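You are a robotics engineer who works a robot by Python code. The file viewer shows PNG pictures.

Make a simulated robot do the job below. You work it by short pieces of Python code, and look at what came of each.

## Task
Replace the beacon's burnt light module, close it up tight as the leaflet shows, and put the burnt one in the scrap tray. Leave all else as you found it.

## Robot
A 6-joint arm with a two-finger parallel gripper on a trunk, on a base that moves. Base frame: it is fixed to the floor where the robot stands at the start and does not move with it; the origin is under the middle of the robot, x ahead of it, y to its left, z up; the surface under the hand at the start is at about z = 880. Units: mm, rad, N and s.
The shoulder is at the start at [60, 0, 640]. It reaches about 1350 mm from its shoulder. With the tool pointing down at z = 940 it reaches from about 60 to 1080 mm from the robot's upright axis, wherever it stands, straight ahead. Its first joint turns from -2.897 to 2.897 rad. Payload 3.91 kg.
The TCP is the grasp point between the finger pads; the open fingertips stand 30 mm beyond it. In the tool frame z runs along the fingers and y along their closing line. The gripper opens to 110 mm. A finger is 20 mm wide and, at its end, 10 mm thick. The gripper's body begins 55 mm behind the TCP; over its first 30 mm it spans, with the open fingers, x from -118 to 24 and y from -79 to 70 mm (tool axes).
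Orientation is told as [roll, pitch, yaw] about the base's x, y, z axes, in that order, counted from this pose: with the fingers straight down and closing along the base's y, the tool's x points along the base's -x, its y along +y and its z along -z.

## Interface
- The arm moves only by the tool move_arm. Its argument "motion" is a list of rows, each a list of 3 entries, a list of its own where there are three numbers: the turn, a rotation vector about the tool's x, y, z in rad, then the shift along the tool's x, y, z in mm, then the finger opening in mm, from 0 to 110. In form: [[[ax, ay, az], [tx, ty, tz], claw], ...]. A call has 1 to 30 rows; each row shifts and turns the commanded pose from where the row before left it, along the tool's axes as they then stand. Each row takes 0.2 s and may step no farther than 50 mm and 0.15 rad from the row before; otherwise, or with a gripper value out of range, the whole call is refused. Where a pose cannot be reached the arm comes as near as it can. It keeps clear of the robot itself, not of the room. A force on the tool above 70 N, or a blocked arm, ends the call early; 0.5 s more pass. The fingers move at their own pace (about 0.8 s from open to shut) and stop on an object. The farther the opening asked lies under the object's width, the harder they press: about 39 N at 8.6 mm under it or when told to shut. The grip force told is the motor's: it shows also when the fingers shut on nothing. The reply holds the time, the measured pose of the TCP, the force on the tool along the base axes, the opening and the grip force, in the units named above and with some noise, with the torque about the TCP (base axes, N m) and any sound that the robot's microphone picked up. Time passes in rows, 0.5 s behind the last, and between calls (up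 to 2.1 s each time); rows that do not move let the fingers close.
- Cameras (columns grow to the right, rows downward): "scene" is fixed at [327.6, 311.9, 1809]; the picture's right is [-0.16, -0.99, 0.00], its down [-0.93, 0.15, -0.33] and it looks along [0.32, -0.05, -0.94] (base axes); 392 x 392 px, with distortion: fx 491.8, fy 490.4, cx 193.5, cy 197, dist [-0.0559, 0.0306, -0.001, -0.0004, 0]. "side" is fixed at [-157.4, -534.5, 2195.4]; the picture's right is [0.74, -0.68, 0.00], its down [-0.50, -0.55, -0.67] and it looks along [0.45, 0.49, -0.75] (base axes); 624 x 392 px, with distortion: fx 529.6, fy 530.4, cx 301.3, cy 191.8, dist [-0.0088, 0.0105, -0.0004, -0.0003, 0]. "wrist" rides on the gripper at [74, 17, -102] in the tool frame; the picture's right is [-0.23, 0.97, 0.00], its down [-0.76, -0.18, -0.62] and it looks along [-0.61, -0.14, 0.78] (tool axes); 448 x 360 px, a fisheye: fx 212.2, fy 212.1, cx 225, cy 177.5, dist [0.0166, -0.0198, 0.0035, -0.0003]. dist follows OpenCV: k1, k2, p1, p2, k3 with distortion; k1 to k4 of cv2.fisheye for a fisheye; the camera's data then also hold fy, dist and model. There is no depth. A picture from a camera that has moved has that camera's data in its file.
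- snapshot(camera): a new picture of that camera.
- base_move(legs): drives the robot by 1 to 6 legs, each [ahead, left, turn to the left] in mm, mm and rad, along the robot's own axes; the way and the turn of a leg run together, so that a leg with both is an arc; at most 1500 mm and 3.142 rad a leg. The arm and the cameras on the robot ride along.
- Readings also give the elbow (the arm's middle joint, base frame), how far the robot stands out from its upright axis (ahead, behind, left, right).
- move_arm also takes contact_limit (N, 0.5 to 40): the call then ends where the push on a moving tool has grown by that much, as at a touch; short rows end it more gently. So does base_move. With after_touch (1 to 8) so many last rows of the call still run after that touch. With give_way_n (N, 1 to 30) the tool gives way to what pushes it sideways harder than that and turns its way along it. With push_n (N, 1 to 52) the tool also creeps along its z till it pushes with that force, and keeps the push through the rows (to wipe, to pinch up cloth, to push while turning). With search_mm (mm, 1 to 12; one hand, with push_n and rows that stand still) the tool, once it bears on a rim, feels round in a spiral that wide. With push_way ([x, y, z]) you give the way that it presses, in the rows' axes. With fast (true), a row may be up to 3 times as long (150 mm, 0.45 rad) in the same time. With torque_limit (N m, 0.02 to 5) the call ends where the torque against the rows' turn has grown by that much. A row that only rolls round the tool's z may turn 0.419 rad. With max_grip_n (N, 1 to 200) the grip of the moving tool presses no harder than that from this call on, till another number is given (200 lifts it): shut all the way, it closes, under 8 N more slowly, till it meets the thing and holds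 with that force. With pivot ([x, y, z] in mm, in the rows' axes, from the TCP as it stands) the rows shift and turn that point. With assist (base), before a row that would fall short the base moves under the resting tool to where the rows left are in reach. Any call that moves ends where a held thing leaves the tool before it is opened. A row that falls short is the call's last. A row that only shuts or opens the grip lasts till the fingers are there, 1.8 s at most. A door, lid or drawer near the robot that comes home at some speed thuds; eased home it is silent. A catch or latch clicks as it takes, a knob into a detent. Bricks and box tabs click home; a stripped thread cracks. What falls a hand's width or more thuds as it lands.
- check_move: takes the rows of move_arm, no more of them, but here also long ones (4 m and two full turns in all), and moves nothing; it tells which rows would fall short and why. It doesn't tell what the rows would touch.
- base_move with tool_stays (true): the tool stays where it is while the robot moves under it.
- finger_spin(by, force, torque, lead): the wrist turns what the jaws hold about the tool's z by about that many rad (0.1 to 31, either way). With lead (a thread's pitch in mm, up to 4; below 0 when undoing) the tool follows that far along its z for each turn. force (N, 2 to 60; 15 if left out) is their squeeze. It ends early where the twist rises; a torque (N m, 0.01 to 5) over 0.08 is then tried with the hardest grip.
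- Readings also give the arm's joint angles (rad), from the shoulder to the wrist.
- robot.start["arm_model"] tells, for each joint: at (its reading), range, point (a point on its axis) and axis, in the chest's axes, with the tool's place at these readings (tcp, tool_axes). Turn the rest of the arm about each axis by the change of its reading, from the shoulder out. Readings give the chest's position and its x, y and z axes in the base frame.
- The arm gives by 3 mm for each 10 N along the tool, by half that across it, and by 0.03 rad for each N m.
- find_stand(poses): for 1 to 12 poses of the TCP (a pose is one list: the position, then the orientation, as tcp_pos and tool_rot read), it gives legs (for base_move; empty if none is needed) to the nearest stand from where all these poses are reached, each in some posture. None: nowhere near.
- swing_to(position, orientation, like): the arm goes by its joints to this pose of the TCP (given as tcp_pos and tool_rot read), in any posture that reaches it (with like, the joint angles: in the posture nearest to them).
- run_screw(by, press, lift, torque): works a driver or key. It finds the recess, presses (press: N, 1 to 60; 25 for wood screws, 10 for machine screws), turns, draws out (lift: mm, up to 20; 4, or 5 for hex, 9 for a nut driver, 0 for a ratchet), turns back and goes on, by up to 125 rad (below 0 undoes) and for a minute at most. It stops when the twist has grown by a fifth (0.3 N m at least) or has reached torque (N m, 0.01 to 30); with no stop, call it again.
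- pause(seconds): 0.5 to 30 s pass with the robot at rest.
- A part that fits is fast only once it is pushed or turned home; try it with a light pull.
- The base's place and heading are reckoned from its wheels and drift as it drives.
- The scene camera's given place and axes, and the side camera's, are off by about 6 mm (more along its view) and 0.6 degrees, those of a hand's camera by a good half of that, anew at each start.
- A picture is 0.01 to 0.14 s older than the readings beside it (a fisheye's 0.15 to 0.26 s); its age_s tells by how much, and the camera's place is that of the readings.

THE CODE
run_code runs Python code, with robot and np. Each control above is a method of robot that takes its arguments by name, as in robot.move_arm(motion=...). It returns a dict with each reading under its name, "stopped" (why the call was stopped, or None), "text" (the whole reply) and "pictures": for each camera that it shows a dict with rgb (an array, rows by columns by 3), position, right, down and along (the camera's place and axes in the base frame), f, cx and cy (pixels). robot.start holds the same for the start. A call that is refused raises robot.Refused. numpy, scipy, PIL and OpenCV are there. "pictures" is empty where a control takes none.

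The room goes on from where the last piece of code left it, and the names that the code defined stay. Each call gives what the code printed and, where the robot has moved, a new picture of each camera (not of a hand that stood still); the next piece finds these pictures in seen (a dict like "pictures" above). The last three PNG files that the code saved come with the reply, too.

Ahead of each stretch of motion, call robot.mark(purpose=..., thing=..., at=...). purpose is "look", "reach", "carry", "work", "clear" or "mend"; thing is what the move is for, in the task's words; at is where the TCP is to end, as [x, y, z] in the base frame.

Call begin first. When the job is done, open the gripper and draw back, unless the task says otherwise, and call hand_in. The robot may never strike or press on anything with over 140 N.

Request:
begin()

```text
The code runs in /workdir/runs/start0.
time_s: 0.0
tcp_pos: [469.0, 365.7, 1070.4]
tool_rot: [-0.001, 0.001, 0.001]
wrist_force: [-1.1, 0.6, 0.3]
ft_torque: [-0.04, -0.02, -0.01]
opening: 110.0
grasp_force: 0.1
joint angles: [-0.731, -0.082, 0.0, 1.66, 0.0, 1.562, 0.731]
elbow: [56.0, -3.2, 1232.6]
robot x, y, heading: [2.9, 1.5, -0.002]
stands out: [591.0, 305.0, 436.0, 305.0]
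chest position: [60.7, -0.3, 640.1]
chest axes: [[1.0, 0.0, -0.0022], [0.0, 1.0, -0.0011], [0.0022, 0.0011, 1.0]]
at 0 s; pictures: scene, wrist, side
```

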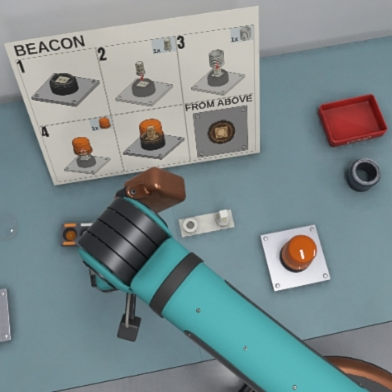

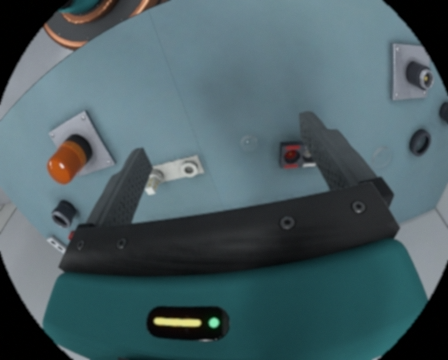

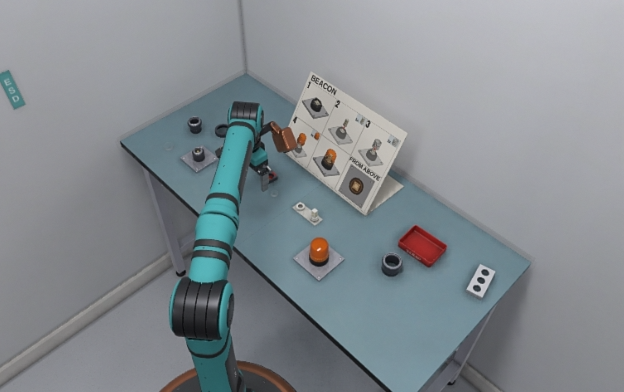

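```python
from PIL import Image
import cv2
print(robot.start.keys())
P=robot.start['pictures']
for k,v in P.items():
    print(k,{a:b for a,b in v.items() if a!='rgb'})
print(robot.start['arm_model'])
def crop(rgb,box,s,name):
    im=Image.fromarray(rgb).crop(box)
    im=im.resize((int(im.width*s),int(im.height*s)),Image.BICUBIC)
    im.save(name)
crop(P['scene']['rgb'],(0,0,270,195),5,'a.png')
crop(P['scene']['rgb'],(160,80,392,310),5,'b.png')
crop(P['side']['rgb'],(160,60,510,310),4,'c.png')
```

```text
dict_keys(['stopped', 'text', 'time_s', 'tcp_pos', 'tool_rot', 'wrist_force', 'ft_torque', 'opening', 'grasp_force', 'joint angles', 'elbow', 'robot x, y, heading', 'stands out', 'chest position', 'chest axes', 'pictures', 'arm_model'])
scene {'position': array([ 327.6,  311.9, 1809. ]), 'right': array([-0.1605, -0.987 ,  0.    ]), 'down': array([-0.9323,  0.1516, -0.3285]), 'along': array([ 0.3242, -0.0527, -0.9445]), 'f': 491.8, 'cx': 193.5, 'cy': 197.0, 'fy': 490.4, 'dist': array([-0.0559,  0.0306, -0.001 , -0.0004,  0.    ]), 'model': 'radial', 'age_s': 0.117}
wrist {'position': array([ 393.7,  383.4, 1171.5]), 'right': array([ 0.2272,  0.9738, -0.0013]), 'down': array([ 0.7627, -0.1771,  0.6221]), 'along': array([ 0.6056, -0.1424, -0.783 ]), 'f': 212.2, 'cx': 225.0, 'cy': 177.5, 'fy': 212.1, 'dist': array([ 0.0166, -0.0198,  0.0035, -0.0003]), 'model': 'fisheye', 'age_s': 0.169}
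side {'position': array([-157.4, -534.5, 2195.4]), 'right': array([ 0.7365, -0.6764,  0.    ]), 'down': array([-0.5044, -0.5491, -0.6664]), 'along': array([ 0.4508,  0.4908, -0.7456]), 'f': 529.6, 'cx': 301.3, 'cy': 191.8, 'fy': 530.4, 'dist': array([-0.0088,  0.0105, -0.0004, -0.0003,  0.    ]), 'model': 'radial', 'age_s': 0.092}
{'at': [-0.73217, -0.08151, 0.0, 1.66016, -0.0007, 1.5619, 0.73217], 'range': [[-2.86234, 2.86234], [-1.46608, 2.05949], [0.0, 0.0], [0.03491, 2.56563], [-2.86234, 2.86234], [-2.00713, 2.00713], [-3.00197, 3.00197]], 'point': [[-1.1, -0.6, -149.3], [-1.4, -0.7, 0.7], [-12.6, -10.6, 177.9], [-4.3, -2.8, 595.2], [126.1, 114.4, 640.5], [402.8, 363.1, 638.5], [403.1, 363.2, 568.5]], 'axis': [[0.0022, 0.0011, -1.0], [-0.6684, 0.7438, -0.0006], [0.0, 0.0, 0.0], [-0.6684, 0.7438, -0.0006], [0.7438, 0.6684, -0.0055], [-0.6684, 0.7438, -0.0014], [0.0035, 0.0013, -1.0]], 'slides': [False, False, False, False, False, False, False], 'tcp': [403.5, 363.4, 433.5], 'tool_axes': [[-1.0, 0.0, -0.0035], [0.0, 1.0, 0.0013], [0.0035, 0.0013, -1.0]]}
at 0 s; pictures: a.png, b.png, c.png
```

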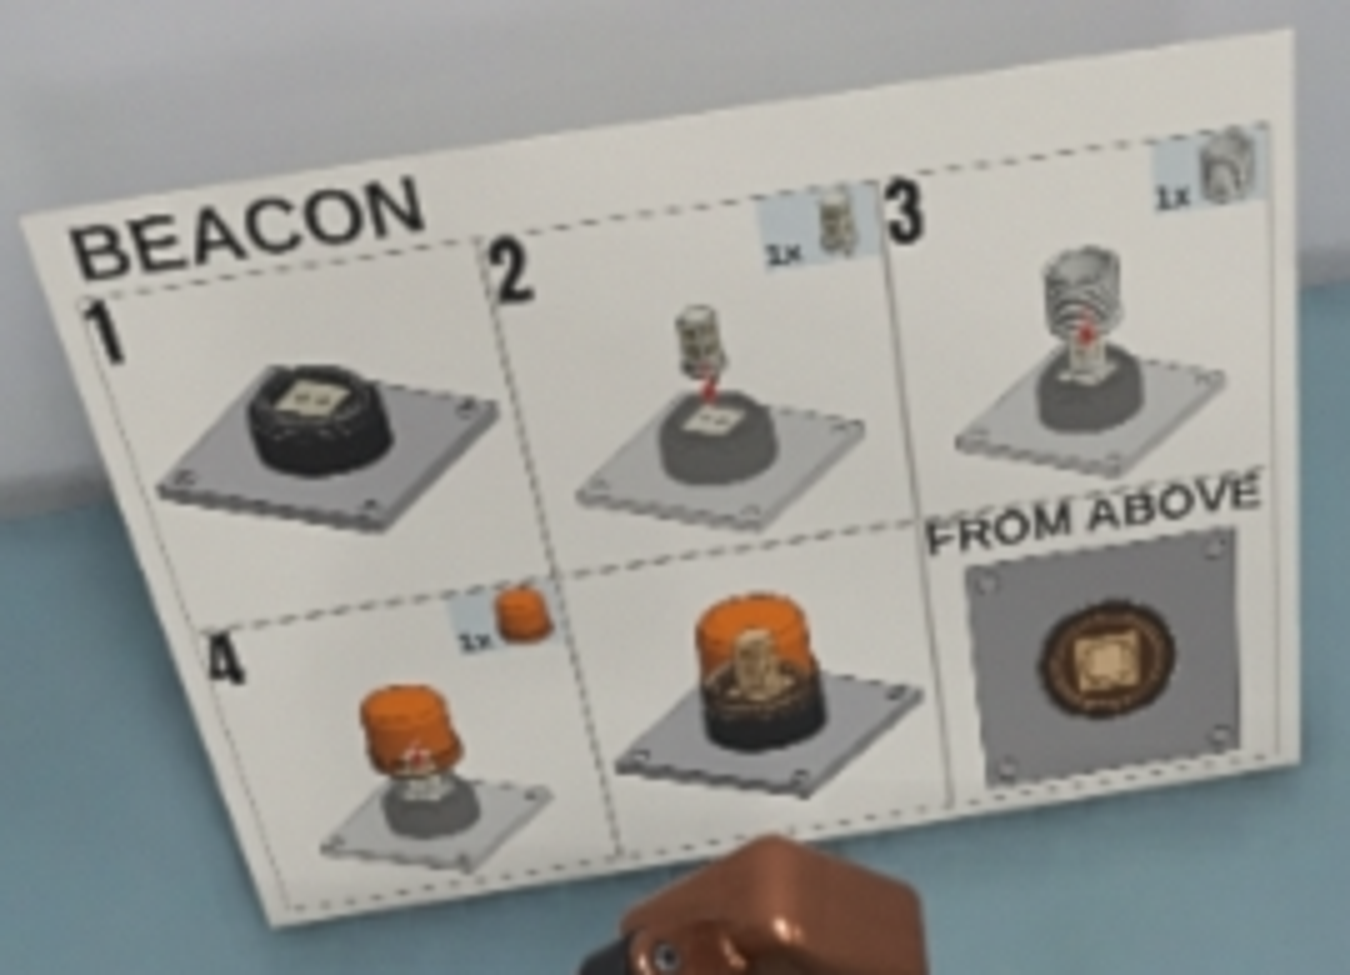

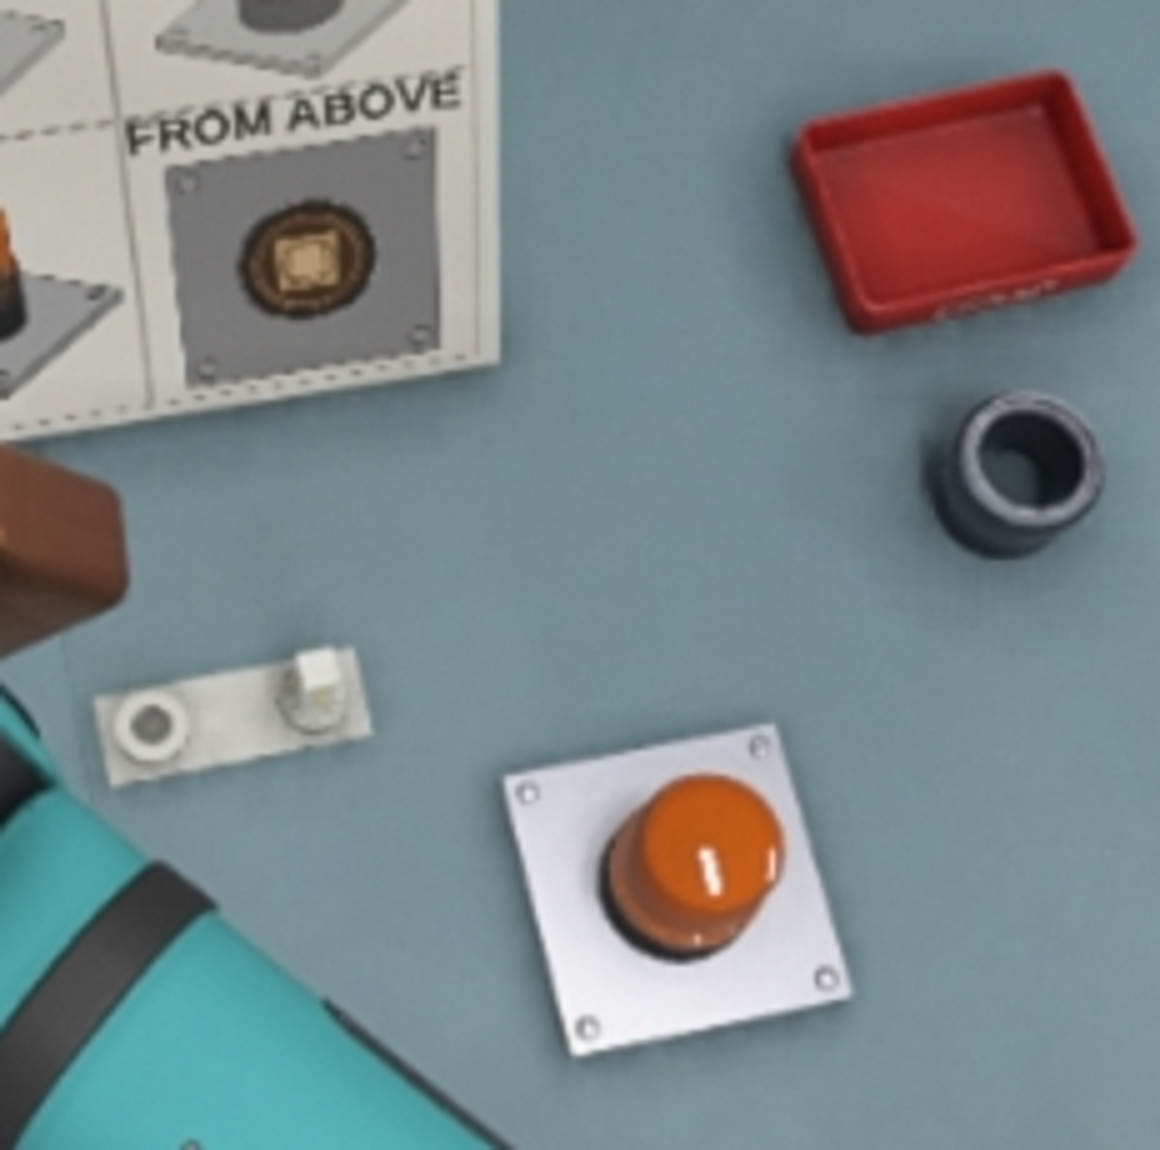

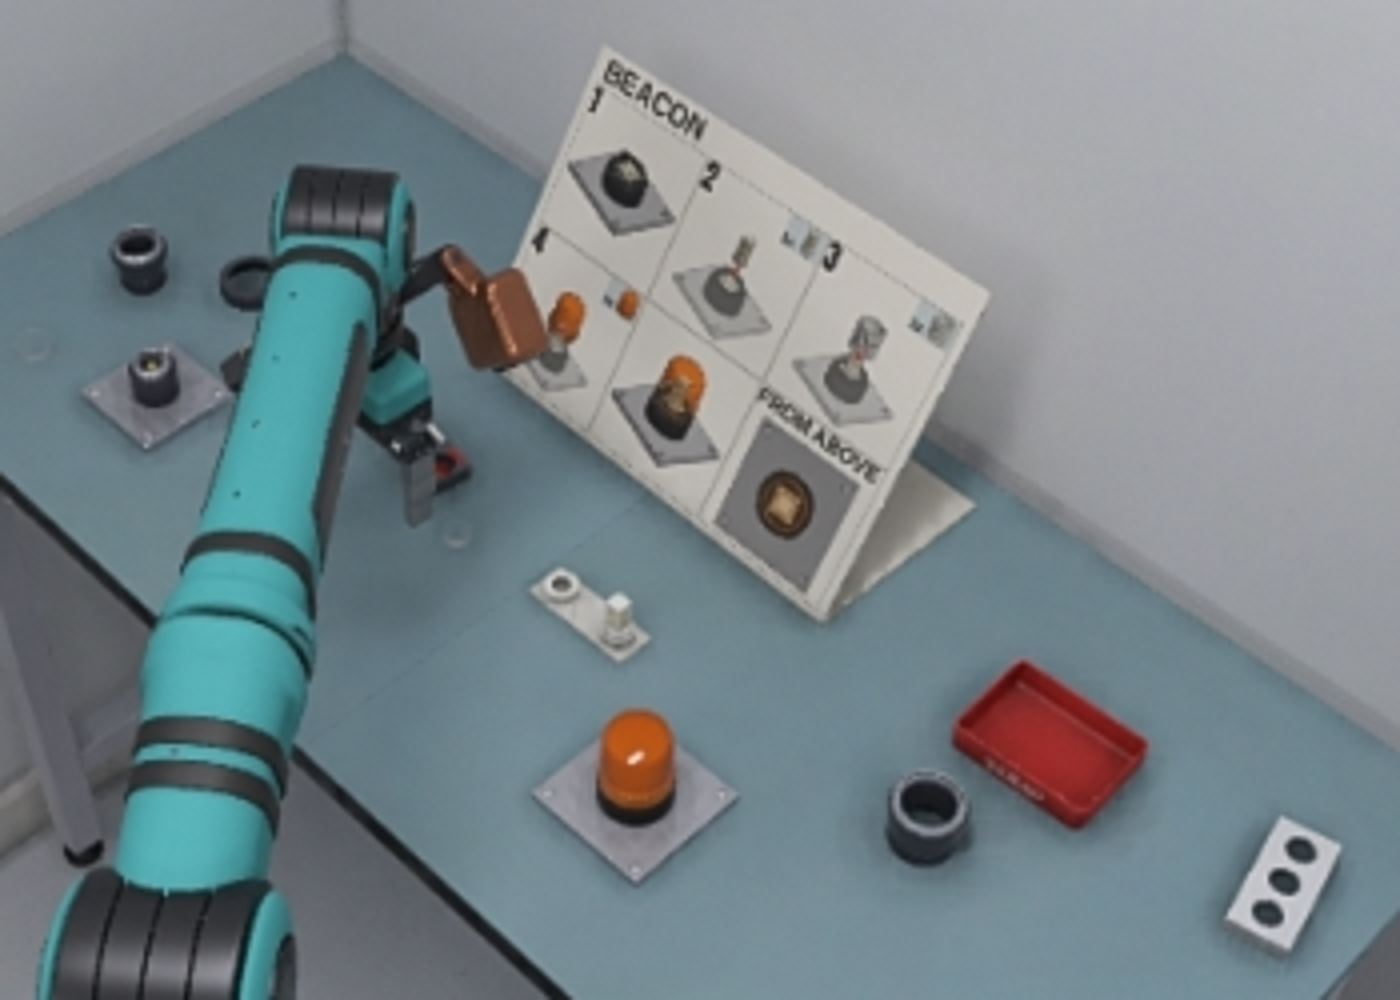

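```python
def avg(cam,n=12):
    L=[]
    for i in range(n):
        r=robot.snapshot(camera=cam)
        p=r['pictures'][cam]
        L.append(p['rgb'].astype(float))
    q=dict(p); q['rgb']=np.clip(np.mean(L,0)+.5,0,255).astype(np.uint8)
    return q
S0=avg('scene'); D0=avg('side'); W0=avg('wrist')
def crop(rgb,box,s,name=None,sharp=0):
    im=Image.fromarray(rgb).crop(box)
    im=im.resize((int(im.width*s),int(im.height*s)),Image.LANCZOS)
    if name: im.save(name)
    return im
crop(S0['rgb'],(95,20,265,115),8,'a.png')
crop(S0['rgb'],(50,95,265,190),7,'b.png')
crop(W0['rgb'],(0,0,448,270),3.3,'c.png')
print(r['text'] if 'r' in dir() else '')
```

```text
at 0 s; pictures: a.png, b.png, c.png
```

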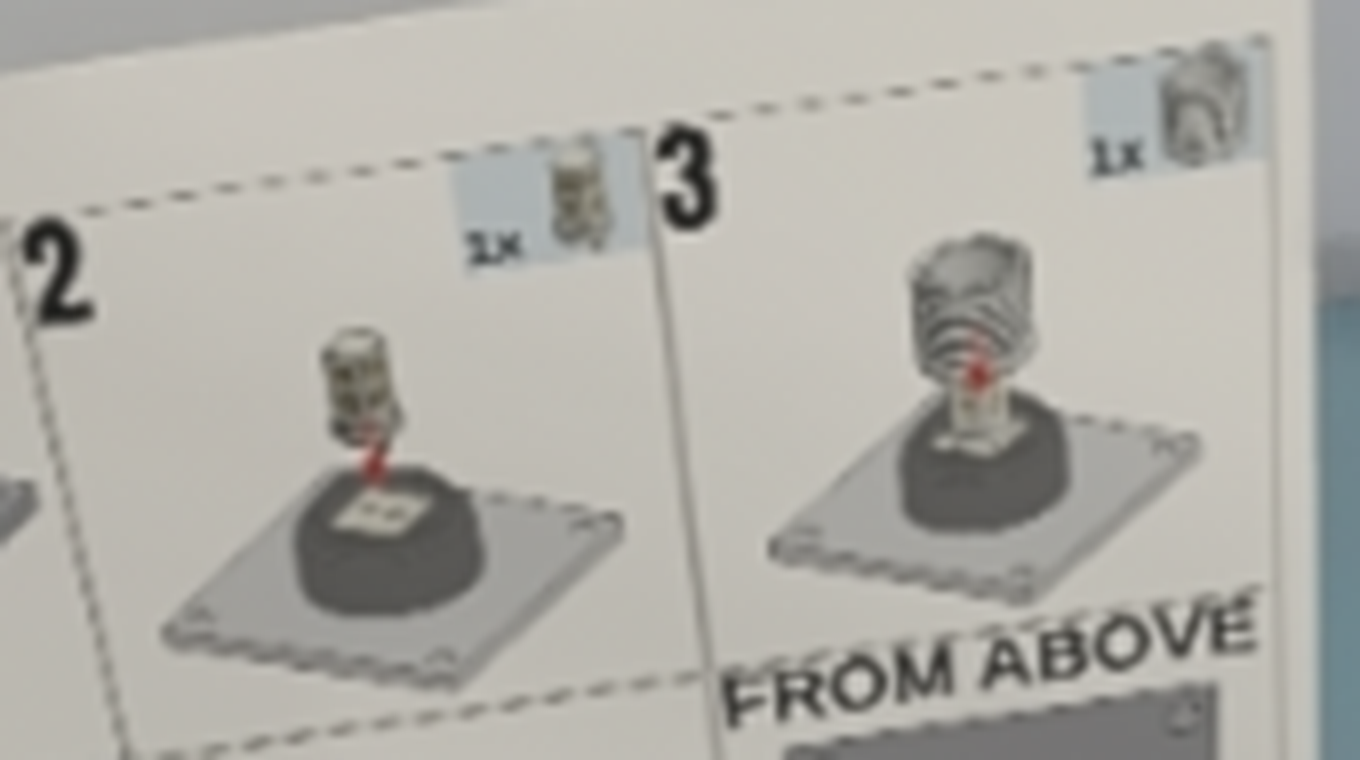

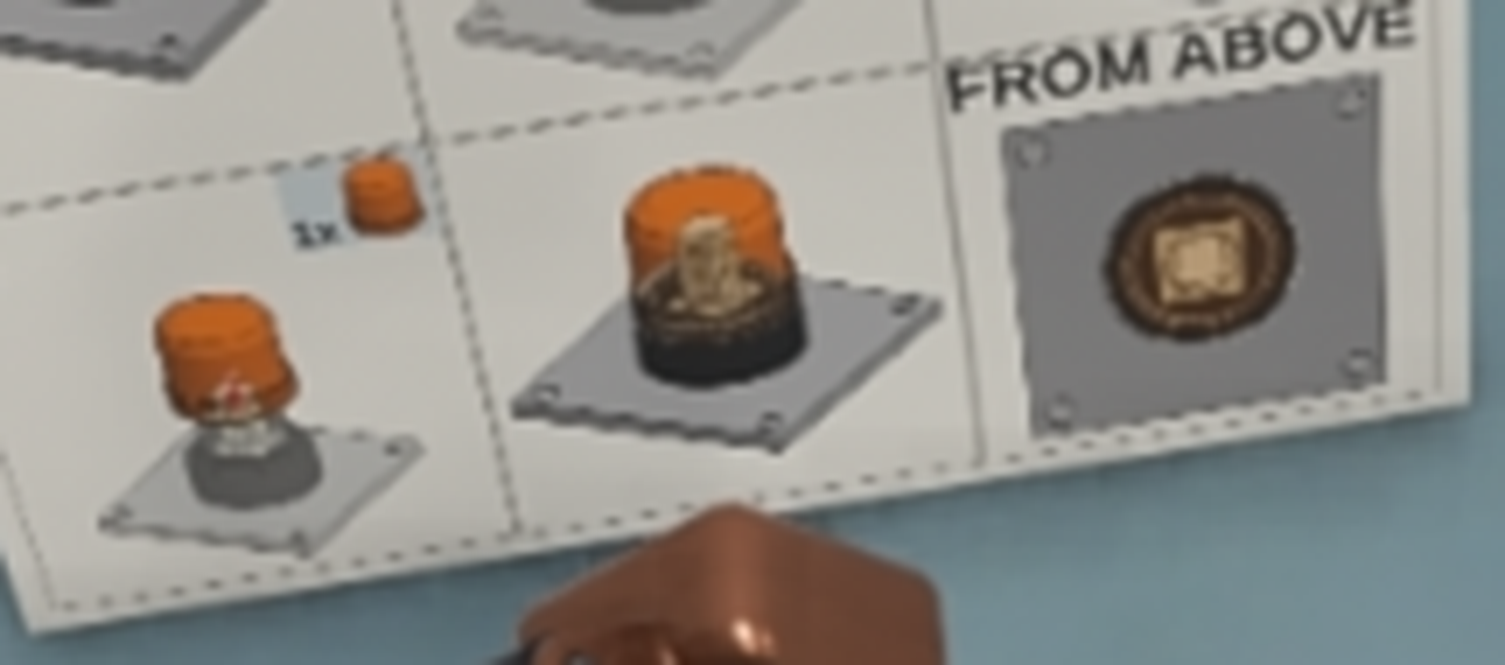

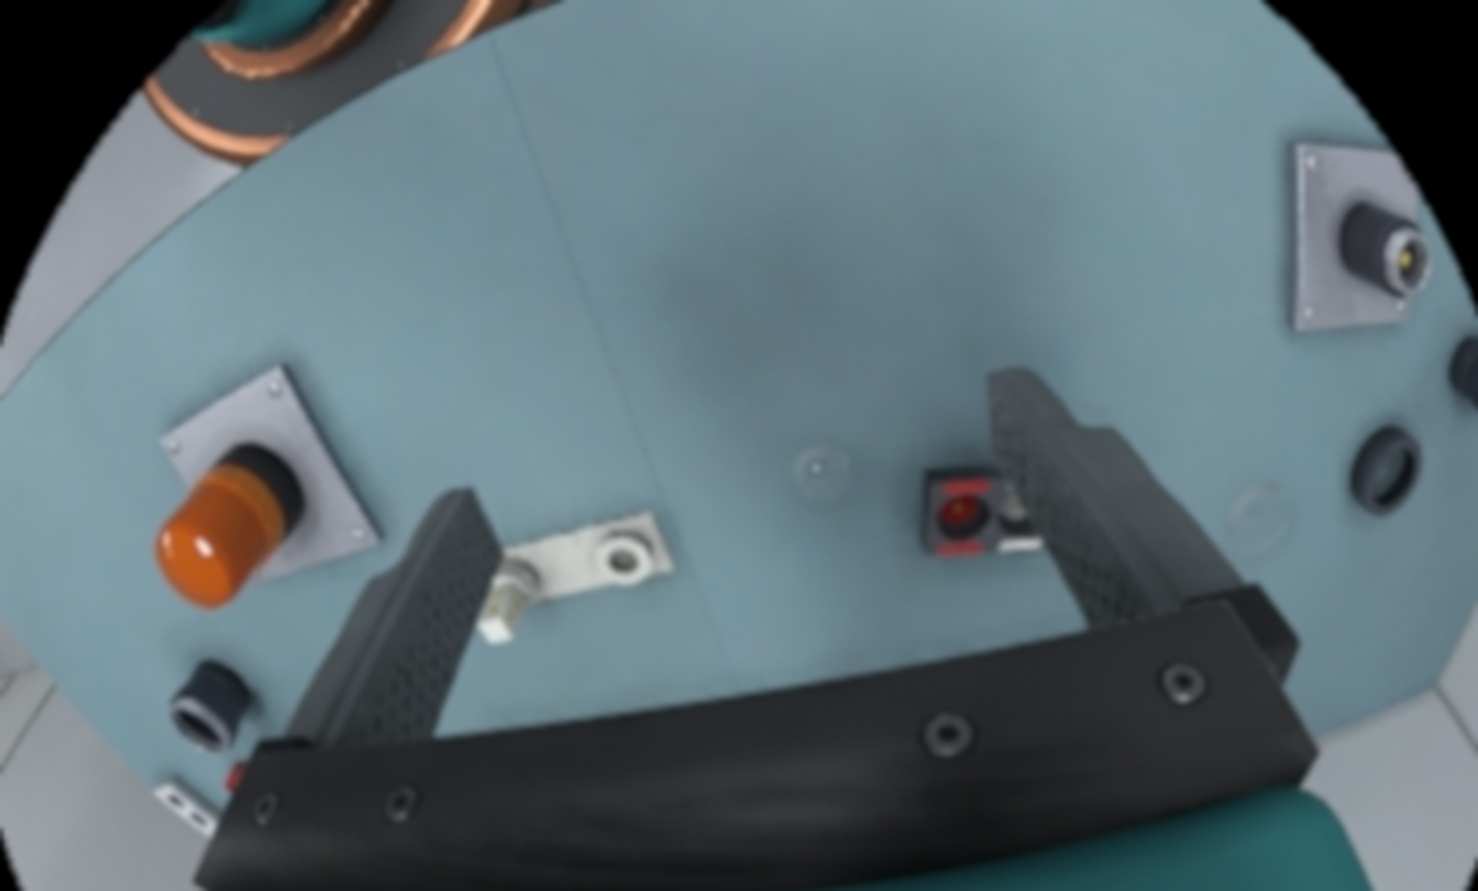

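```python
from scipy.spatial.transform import Rotation as Rot
from scipy.optimize import least_squares
def K(p): return np.array([[p['f'],0,p['cx']],[0,p['fy'],p['cy']],[0,0,1.]])
def Rc(p):
    R=np.array([p['right'],p['down'],p['along']],float)
    u,s,vt=np.linalg.svd(R); return u@vt
def proj(p,X):
    X=np.atleast_2d(np.array(X,float)); c=(X-p['position'])@Rc(p).T
    if p['model']=='fisheye':
        r=np.hypot(c[:,0],c[:,1]); th=np.arctan2(r,c[:,2]); k=p['dist']
        td=th*(1+k[0]*th**2+k[1]*th**4+k[2]*th**6+k[3]*th**8)
        s=td/np.maximum(r,1e-9)
        return np.c_[p['f']*c[:,0]*s+p['cx'],p['fy']*c[:,1]*s+p['cy']]
    return cv2.projectPoints(c,np.zeros(3),np.zeros(3),K(p),np.array(p['dist'],float))[0].reshape(-1,2)
def ray(p,uv):
    u,v=uv
    if p['model']=='fisheye':
        x=(u-p['cx'])/p['f']; y=(v-p['cy'])/p['fy']; td=np.hypot(x,y); k=p['dist']; th=td
        for i in range(30): th=td/(1+k[0]*th**2+k[1]*th**4+k[2]*th**6+k[3]*th**8)
        d=np.array([np.sin(th)*x/td,np.sin(th)*y/td,np.cos(th)])
    else:
        q=cv2.undistortPoints(np.array([[[u,v]]],float),K(p),np.array(p['dist'],float)).ravel()
        d=np.array([q[0],q[1],1]); d/=np.linalg.norm(d)
    return Rc(p).T@d
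def onz(p,uv,z):
    d=ray(p,uv); return p['position']+d*(z-p['position'][2])/d[2]
def tri(L):
    A=np.zeros((3,3)); b=np.zeros(3)
    for p,uv in L:
        d=ray(p,uv); M=np.eye(3)-np.outer(d,d); A+=M; b+=M@p['position']
    X=np.linalg.solve(A,b)
    return X,[np.round(proj(p,X)[0]-uv,1) for p,uv in L]
from PIL import ImageDraw
def zoom(p,box,s,name=None,pts=None,lines=None,grid=10,gain=1):
    rgb=np.clip(p['rgb'].astype(float)*gain,0,255).astype(np.uint8)
    im=crop(rgb,box,s); d=ImageDraw.Draw(im)
    f=lambda u,v:((u+.5-box[0])*s,(v+.5-box[1])*s)
    if grid:
        for u in range(-(-box[0]//grid)*grid,box[2],grid):
            x,_=f(u,0); d.line([(x,0),(x,8)],fill='yellow'); d.text((x+2,8),str(u),fill='yellow')
        for v in range(-(-box[1]//grid)*grid,box[3],grid):
            _,y=f(0,v); d.line([(0,y),(8,y)],fill='yellow'); d.text((10,y-5),str(v),fill='yellow')
    if pts is not None:
        for u,v in pts:
            x,y=f(u,v); d.line([(x-5,y),(x+5,y)],fill='lime'); d.line([(x,y-5),(x,y+5)],fill='lime')
    if lines is not None:
        for L in lines: d.line([f(u,v) for u,v in L],fill='lime')
    if name: im.save(name)
    return im
def hcat(ims,name):
    W=sum(i.width for i in ims); H=max(i.height for i in ims); o=Image.new('RGB',(W,H)); x=0
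    for i in ims: o.paste(i,(x,0)); x+=i.width
    o.save(name)
hcat([zoom(S0,(255,215,335,295),9),zoom(D0,(285,225,350,285),11)],'a.png')
hcat([zoom(S0,(174,200,240,245),11),zoom(D0,(285,195,330,230),16)],'b.png')
hcat([zoom(W0,(40,105,120,190),9),zoom(W0,(135,145,210,200),10)],'c.png')
```

```text
at 0 s; pictures: a.png, b.png, c.png
```

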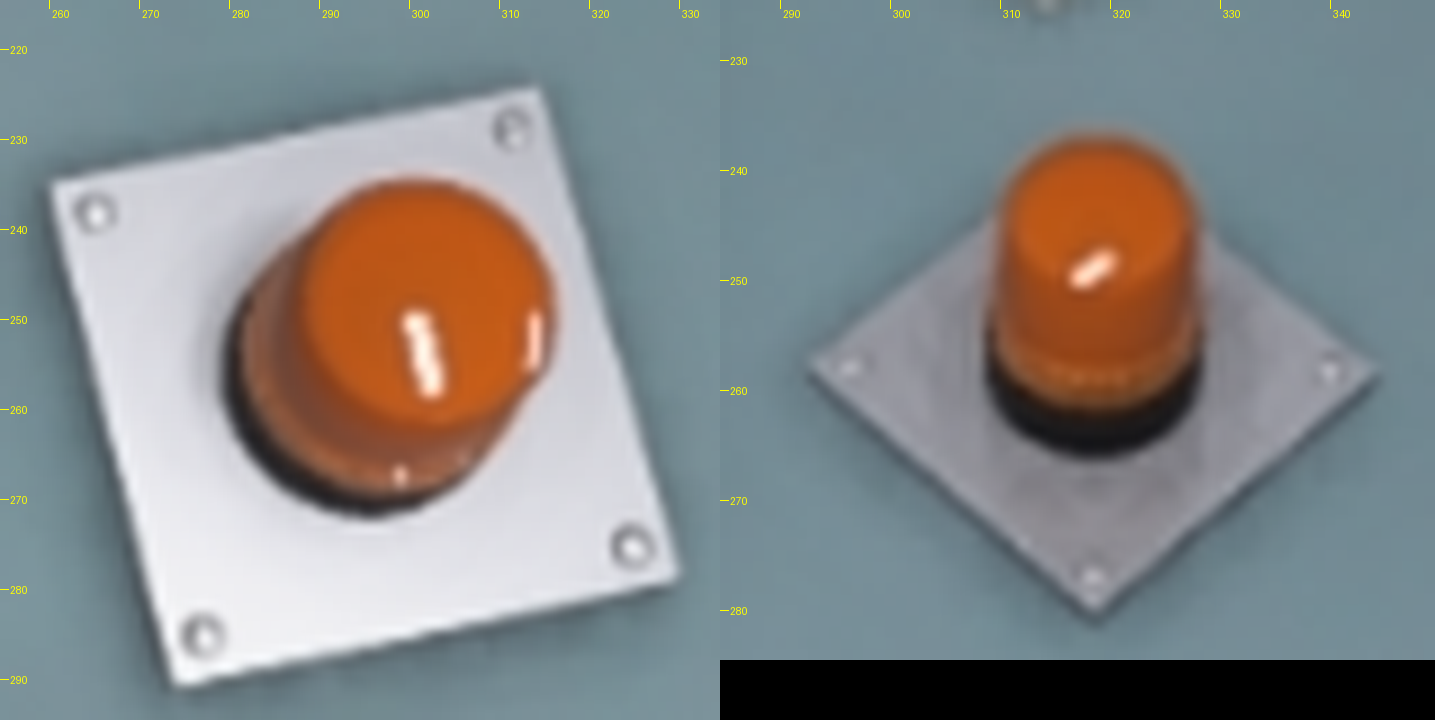

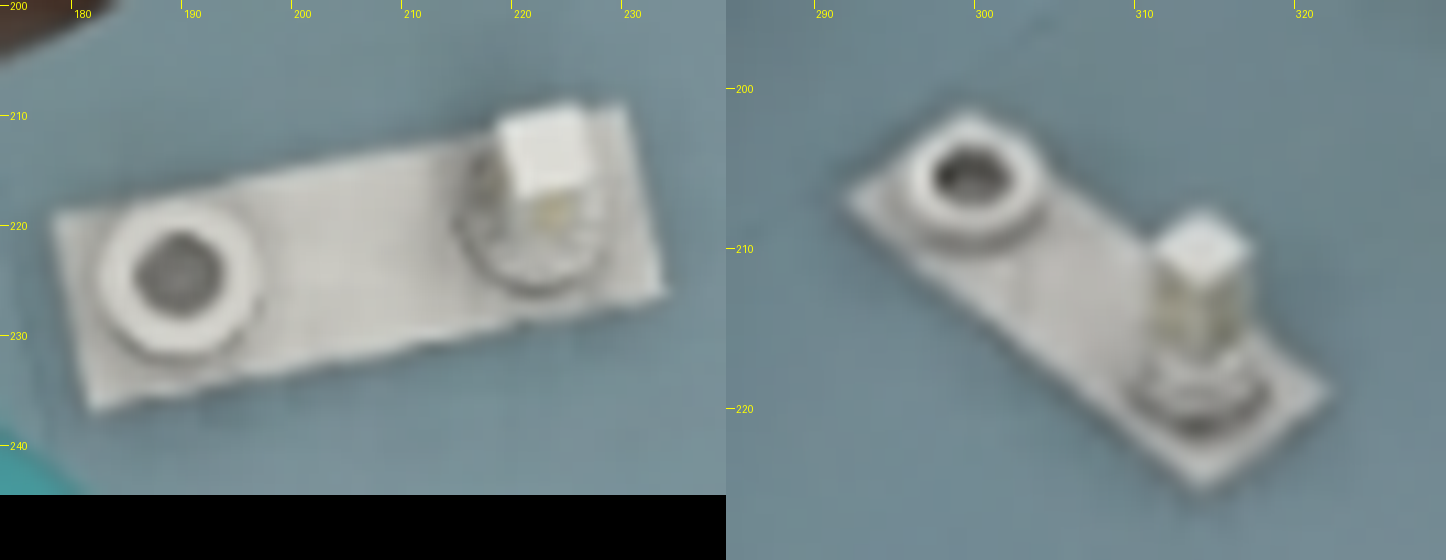

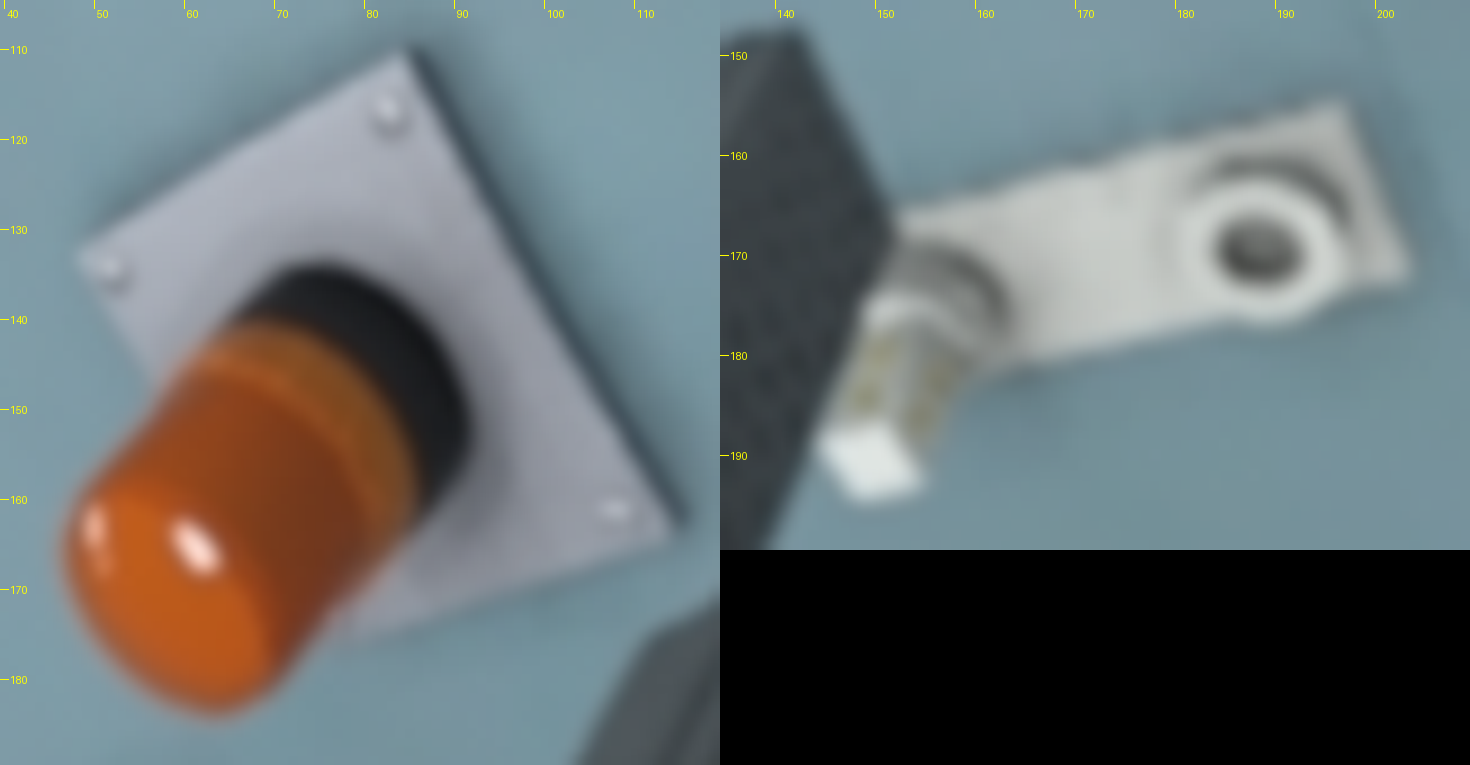

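```python
np.set_printoptions(precision=2,suppress=True,linewidth=160)
obs={
'mp':[(S0,(277.06,285.2)),(D0,(296.3,257.95)),(W0,(82.6,116.7))],
'mm':[(S0,(324.7,275.2)),(D0,(318.5,276.95)),(W0,(51.8,134.5))],
'pm':[(S0,(311.5,228.8)),(D0,(340.05,258.2))],
'pp':[(S0,(265.06,238.2)),(W0,(107.8,161.3))],
'hole':[(S0,(189.9,224.5)),(D0,(299.9,205.6)),(W0,(188.0,169.6))],
'modtop':[(S0,(223.1,213.1)),(D0,(314.2,209.8)),(W0,(149.6,190.7))],
'h_mp':[(S0,(181.8,237)),(D0,(291.7,207)),(W0,(196.4,154.3))],
'h_pp':[(S0,(178.3,218.8)),(W0,(203.8,172.5))],
'h_mm':[(S0,(234.2,226.3)),(D0,(314.2,225))],
'h_pm':[(S0,(230.2,208.8)),(D0,(322.4,219))],
}
for k,L in obs.items():
    print(k,*tri(L))
    z={'hole':892,'modtop':925}.get(k,885 if k[0]!='h' else 882)
    print('    ',[onz(p,uv,z) for p,uv in L])
```

```text
mp [440.56 137.45 893.83] [array([-0.7,  2.4]), array([0.2, 0.3]), array([0.2, 2.7])]
     [array([445.85, 133.6 , 885.  ]), array([444.89, 143.34, 885.  ]), array([437.62, 131.92, 885.  ])]
mm [443.73  45.12 893.8 ] [array([-0.6,  2.6]), array([0.4, 0.3]), array([0.3, 2.4])]
     [array([449.48,  40.18, 885.  ]), array([447.69,  50.48, 885.  ]), array([440.78,  37.16, 885.  ])]
pm [537.12  48.29 896.97] [array([-0.3,  1.5]), array([ 0.9, -0.4])]
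     [array([542.67,  43.51, 885.  ]), array([540.47,  54.3 , 885.  ])]
pp [534.73 136.11 886.2 ] [array([1.1, 1.8]), array([1.4, 1.7])]
     [array([538.91, 137.16, 885.  ]), array([531.25, 134.2 , 885.  ])]
hole [583.24 277.87 895.46] [array([-0.3,  1.8]), array([0.1, 0.7]), array([0.9, 2.8])]
     [array([587.67, 276.68, 892.  ]), array([586.96, 282.63, 892.  ]), array([579.84, 276.88, 892.  ])]
modtop [585.69 214.24 929.07] [array([-0.2,  1.8]), array([0.2, 0.7]), array([1. , 2.5])]
     [array([590.34, 212.73, 925.  ]), array([589.42, 219.07, 925.  ]), array([583.32, 212.32, 925.  ])]
h_mp [563.94 297.2  886.34] [array([-0.4,  1.6]), array([-0.1,  0.9]), array([0.7, 3.1])]
     [array([568.05, 295.82, 882.  ]), array([569.08, 302.51, 882.  ]), array([560.44, 296.59, 882.  ])]
h_pp [608.36 295.46 869.88] [array([0.7, 0.4]), array([0.8, 0.3])]
     [array([605.69, 296.96, 882.  ]), array([598.7 , 297.81, 882.  ])]
h_mm [568.4  193.44 891.93] [array([-0.2,  1. ]), array([ 0.6, -0.3])]
     [array([572.94, 191.34, 882.  ]), array([571.85, 199.42, 882.  ])]
h_pm [605.09 194.32 890.31] [array([-0.2,  1. ]), array([ 0.6, -0.3])]
     [array([609.65, 192.42, 882.  ]), array([607.72, 199.34, 882.  ])]
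at 0 s; pictures: none, as the robot has not moved
```

```python
print('dome top',*tri([(S0,(302.3,248)),(D0,(318.6,244.5)),(W0,(57.5,170))]))
print('leaf BR',*tri([(S0,(259.7,152.5)),(D0,(365.5,215.3))]))
print('leaf TR',*tri([(S0,(258.5,5.5)),(D0,(407.5,133))]))
print('leaf TL',*tri([(S0,(3.7,42.7)),(D0,(310.7,71.3))]))
print('leaf BL',onz(S0,(54,185),885))
for a,b in [((318.5,107),(398,244)),((372,94),(440,263.5)),((387.5,128),(0,0))]:
    print(onz(S0,a,910))
for a in [(333,145)]: print(onz(S0,a,910))
for b in [(398,243),(415.5,225),(446.5,246),(429.5,262)]: print('side',onz(D0,b,910))
print('pot',*tri([(S0,(365.5,171.5)),(D0,(392,260))]))
hcat([zoom(S0,(50,155,200,350),4.5),zoom(D0,(215,90,310,200),8)],'a.png')
hcat([zoom(S0,(305,80,392,200),7),zoom(D0,(375,215,455,285),10)],'b.png')
```

```text
dome top [487.95  92.62 961.92] [array([-0.6,  3. ]), array([0.5, 0.4]), array([0.7, 3. ])]
leaf BR [714.92 112.16 891.36] [array([-0.1,  0.6]), array([ 0.3, -0.2])]
leaf TR [ 867.07  114.97 1147.91] [array([-0.1,  1.8]), array([ 0.6, -0.7])]
leaf TL [ 871.55  538.49 1139.33] [array([0. , 0.4]), array([ 0.1, -0.1])]
leaf BL [715.13 533.58 885.  ]
[790.43 -26.62 910.  ]
[ 803.14 -146.71  910.  ]
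[ 720.58 -155.84  910.  ]
[700.94 -34.29 910.  ]
side [694.19 -35.92 910.  ]
side [786.38 -27.69 910.  ]
side [ 792.38 -141.24  910.  ]
side [ 709.51 -142.76  910.  ]
pot [623.85 -72.68 932.28] [array([-0.3,  1.5]), array([ 0.8, -0.5])]
at 0 s; pictures: a.png, b.png
```

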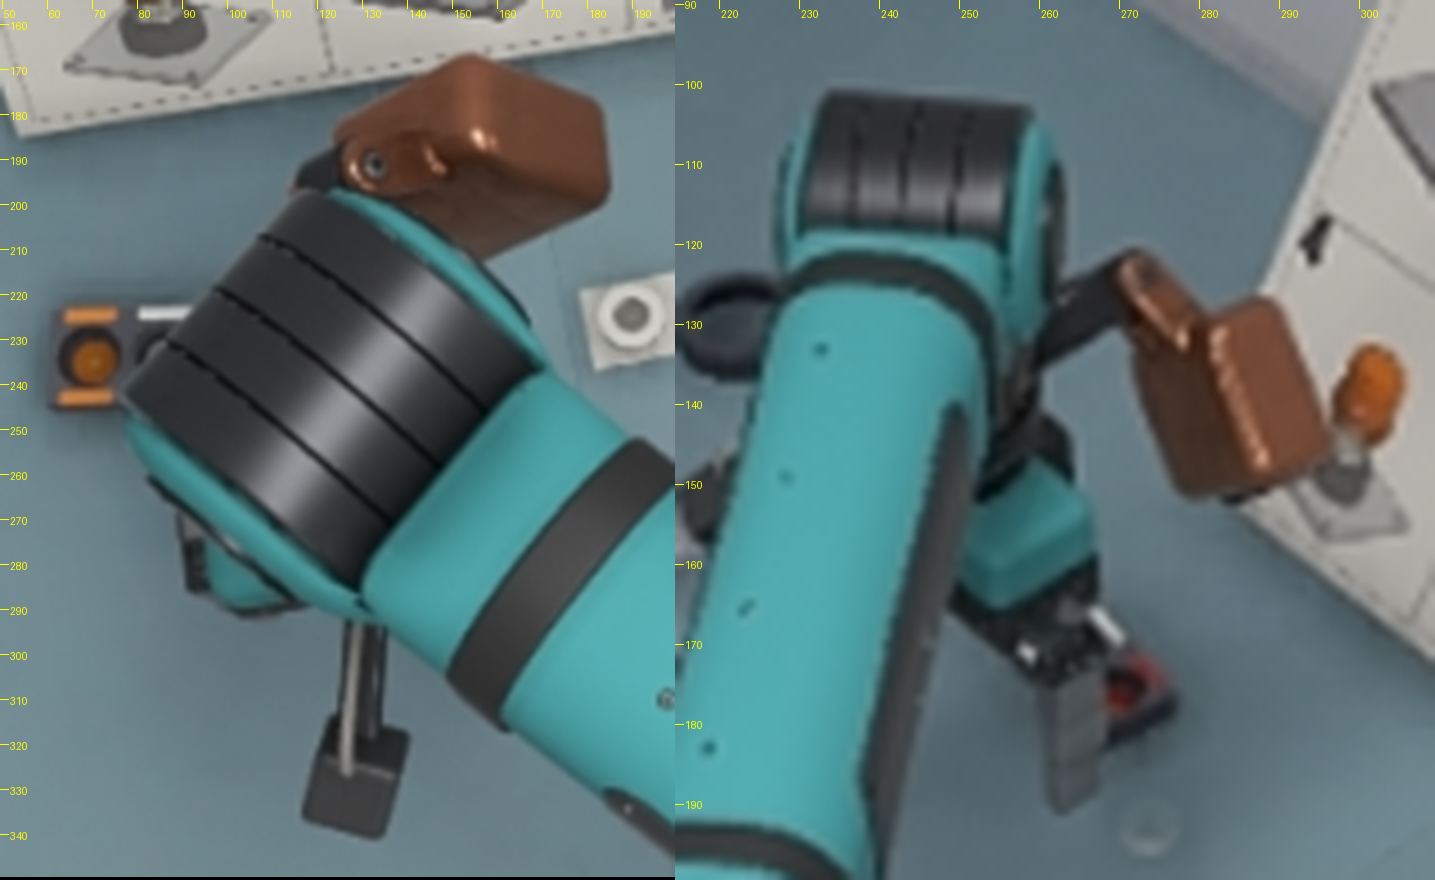

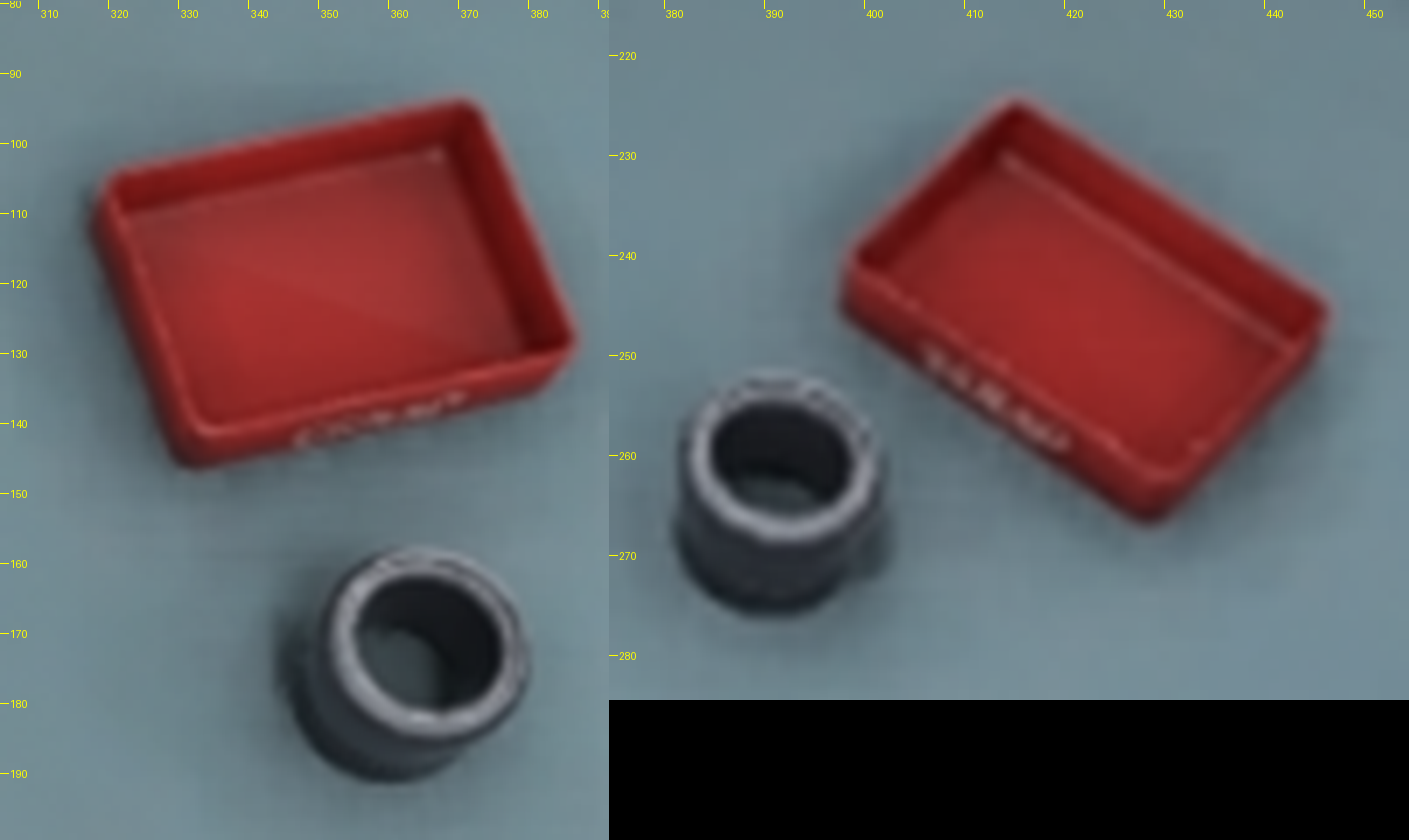

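```python
R0=np.diag([-1.,1,-1])
def Rof(rpy): return Rot.from_euler('xyz',rpy).as_matrix()@R0
class St: pass
st=St(); st.p=np.array(robot.start['tcp_pos'],float); st.R=Rof(robot.start['tool_rot']); st.g=110.; st.last=robot.start
LOG=[]
def show(r):
    print('t',r['time_s'],'pos',r['tcp_pos'],'rot',r['tool_rot'],'F',r['wrist_force'],'T',r['ft_torque'],'open',r['opening'],'grip',r['grasp_force'],'stopped',r['stopped'])
def sync(r):
    st.p=np.array(r['tcp_pos'],float); st.R=Rof(r['tool_rot'])
def rows_from(poses):
    p,R=st.p.copy(),st.R.copy(); rows=[]
    for q,Q,g in poses:
        rows.append([[float(x) for x in Rot.from_matrix(R.T@Q).as_rotvec()],[float(x) for x in R.T@(q-p)],float(g)])
        p,R=q,Q
    return rows
def plan(way,rpy=None,g=None,step=40,blend=25,n=None,ease=True,rstep=0.12):
    # smooth path through waypoints with rounded corners
    pts=[st.p]+[np.array(w,float) for w in way]
    dense=[pts[0]]
    for i in range(1,len(pts)-1):
        a,b,c=pts[i-1],pts[i],pts[i+1]
        la,lc=np.linalg.norm(b-a),np.linalg.norm(c-b)
        A=b+(a-b)/la*min(blend,la/2); C=b+(c-b)/lc*min(blend,lc/2)
        for t in np.linspace(0,1,12): dense.append((1-t)**2*A+2*t*(1-t)*b+t*t*C)
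    dense.append(pts[-1]); dense=np.array(dense)
    s=np.r_[0,np.cumsum(np.linalg.norm(np.diff(dense,axis=0),axis=1)+1e-9)]
    Q=st.R if rpy is None else Rof(rpy)
    rv=Rot.from_matrix(Q@st.R.T).as_rotvec()
    g1=st.g if g is None else g
    if n is None: n=int(max(np.ceil(s[-1]/step),np.ceil(np.linalg.norm(rv)/rstep),1))+(2 if ease else 0)
    w=np.ones(n)
    if ease and n>=3:
        w[0]=.45; w[-1]=.35
        if n>=5: w[1]=.85; w[-2]=.7
    f=np.cumsum(w)/w.sum()
    return [(np.array([np.interp(x*s[-1],s,dense[:,k]) for k in range(3)]),Rot.from_rotvec(rv*x).as_matrix()@st.R,st.g+(g1-st.g)*x) for x in f]
def run(poses,quiet=False,**kw):
    r=robot.move_arm(motion=rows_from(poses),**kw)
    st.p,st.R,st.g=poses[-1][0].copy(),poses[-1][1].copy(),poses[-1][2]
    if r['stopped'] or 'push_n' in kw or 'give_way_n' in kw: sync(r)
    st.last=r; LOG.append(r)
    if not quiet: print(r['text'])
    return r
def go(way,rpy=None,g=None,step=40,blend=25,n=None,ease=True,**kw):
    return run(plan(way,rpy,g,step,blend,n,ease),**kw)
robot.mark(purpose='reach',thing="beacon's dome",at=[488,90,1015])
r=go([[488,90,1015]],[0,0,0],g=84)
W1=avg('wrist',8); S1=avg('scene',6); D1=avg('side',6)
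print({a:b for a,b in W1.items() if a!='rgb'})
zoom(W1,(100,60,340,260),5.5,'a.png',grid=20)
```

```text
time_s: 3.3
tcp_pos: [486.4, 89.2, 1015.6]
tool_rot: [0.001, 0.001, 0.001]
wrist_force: [-0.2, 0.8, -0.1]
ft_torque: [0.0, 0.0, 0.03]
opening: 84.0
grasp_force: 0.1
joint angles: [-0.206, -0.272, 0.0, 1.932, 0.002, 1.482, 0.208]
elbow: [-53.2, -22.8, 1223.1]
joints allow a turn about the tool's z of: [2.793, -3.142]
robot x, y, heading: [2.9, 1.5, -0.002]
stands out: [610.0, 305.0, 305.0, 305.0]
chest position: [61.4, -0.8, 639.0]
chest axes: [[1.0, 0.0, -0.0017], [0.0, 1.0, -0.0002], [0.0017, 0.0002, 1.0]]
{'position': array([ 413.1,  107.3, 1116.1]), 'right': array([0.23, 0.97, 0.  ]), 'down': array([ 0.76, -0.18,  0.62]), 'along': array([ 0.61, -0.14, -0.78]), 'f': 212.2, 'cx': 225.0, 'cy': 177.5, 'fy': 212.1, 'dist': array([ 0.02, -0.02,  0.  , -0.  ]), 'model': 'fisheye', 'age_s': 0.175}
at 3 s; pictures: scene, wrist, side, a.png
```

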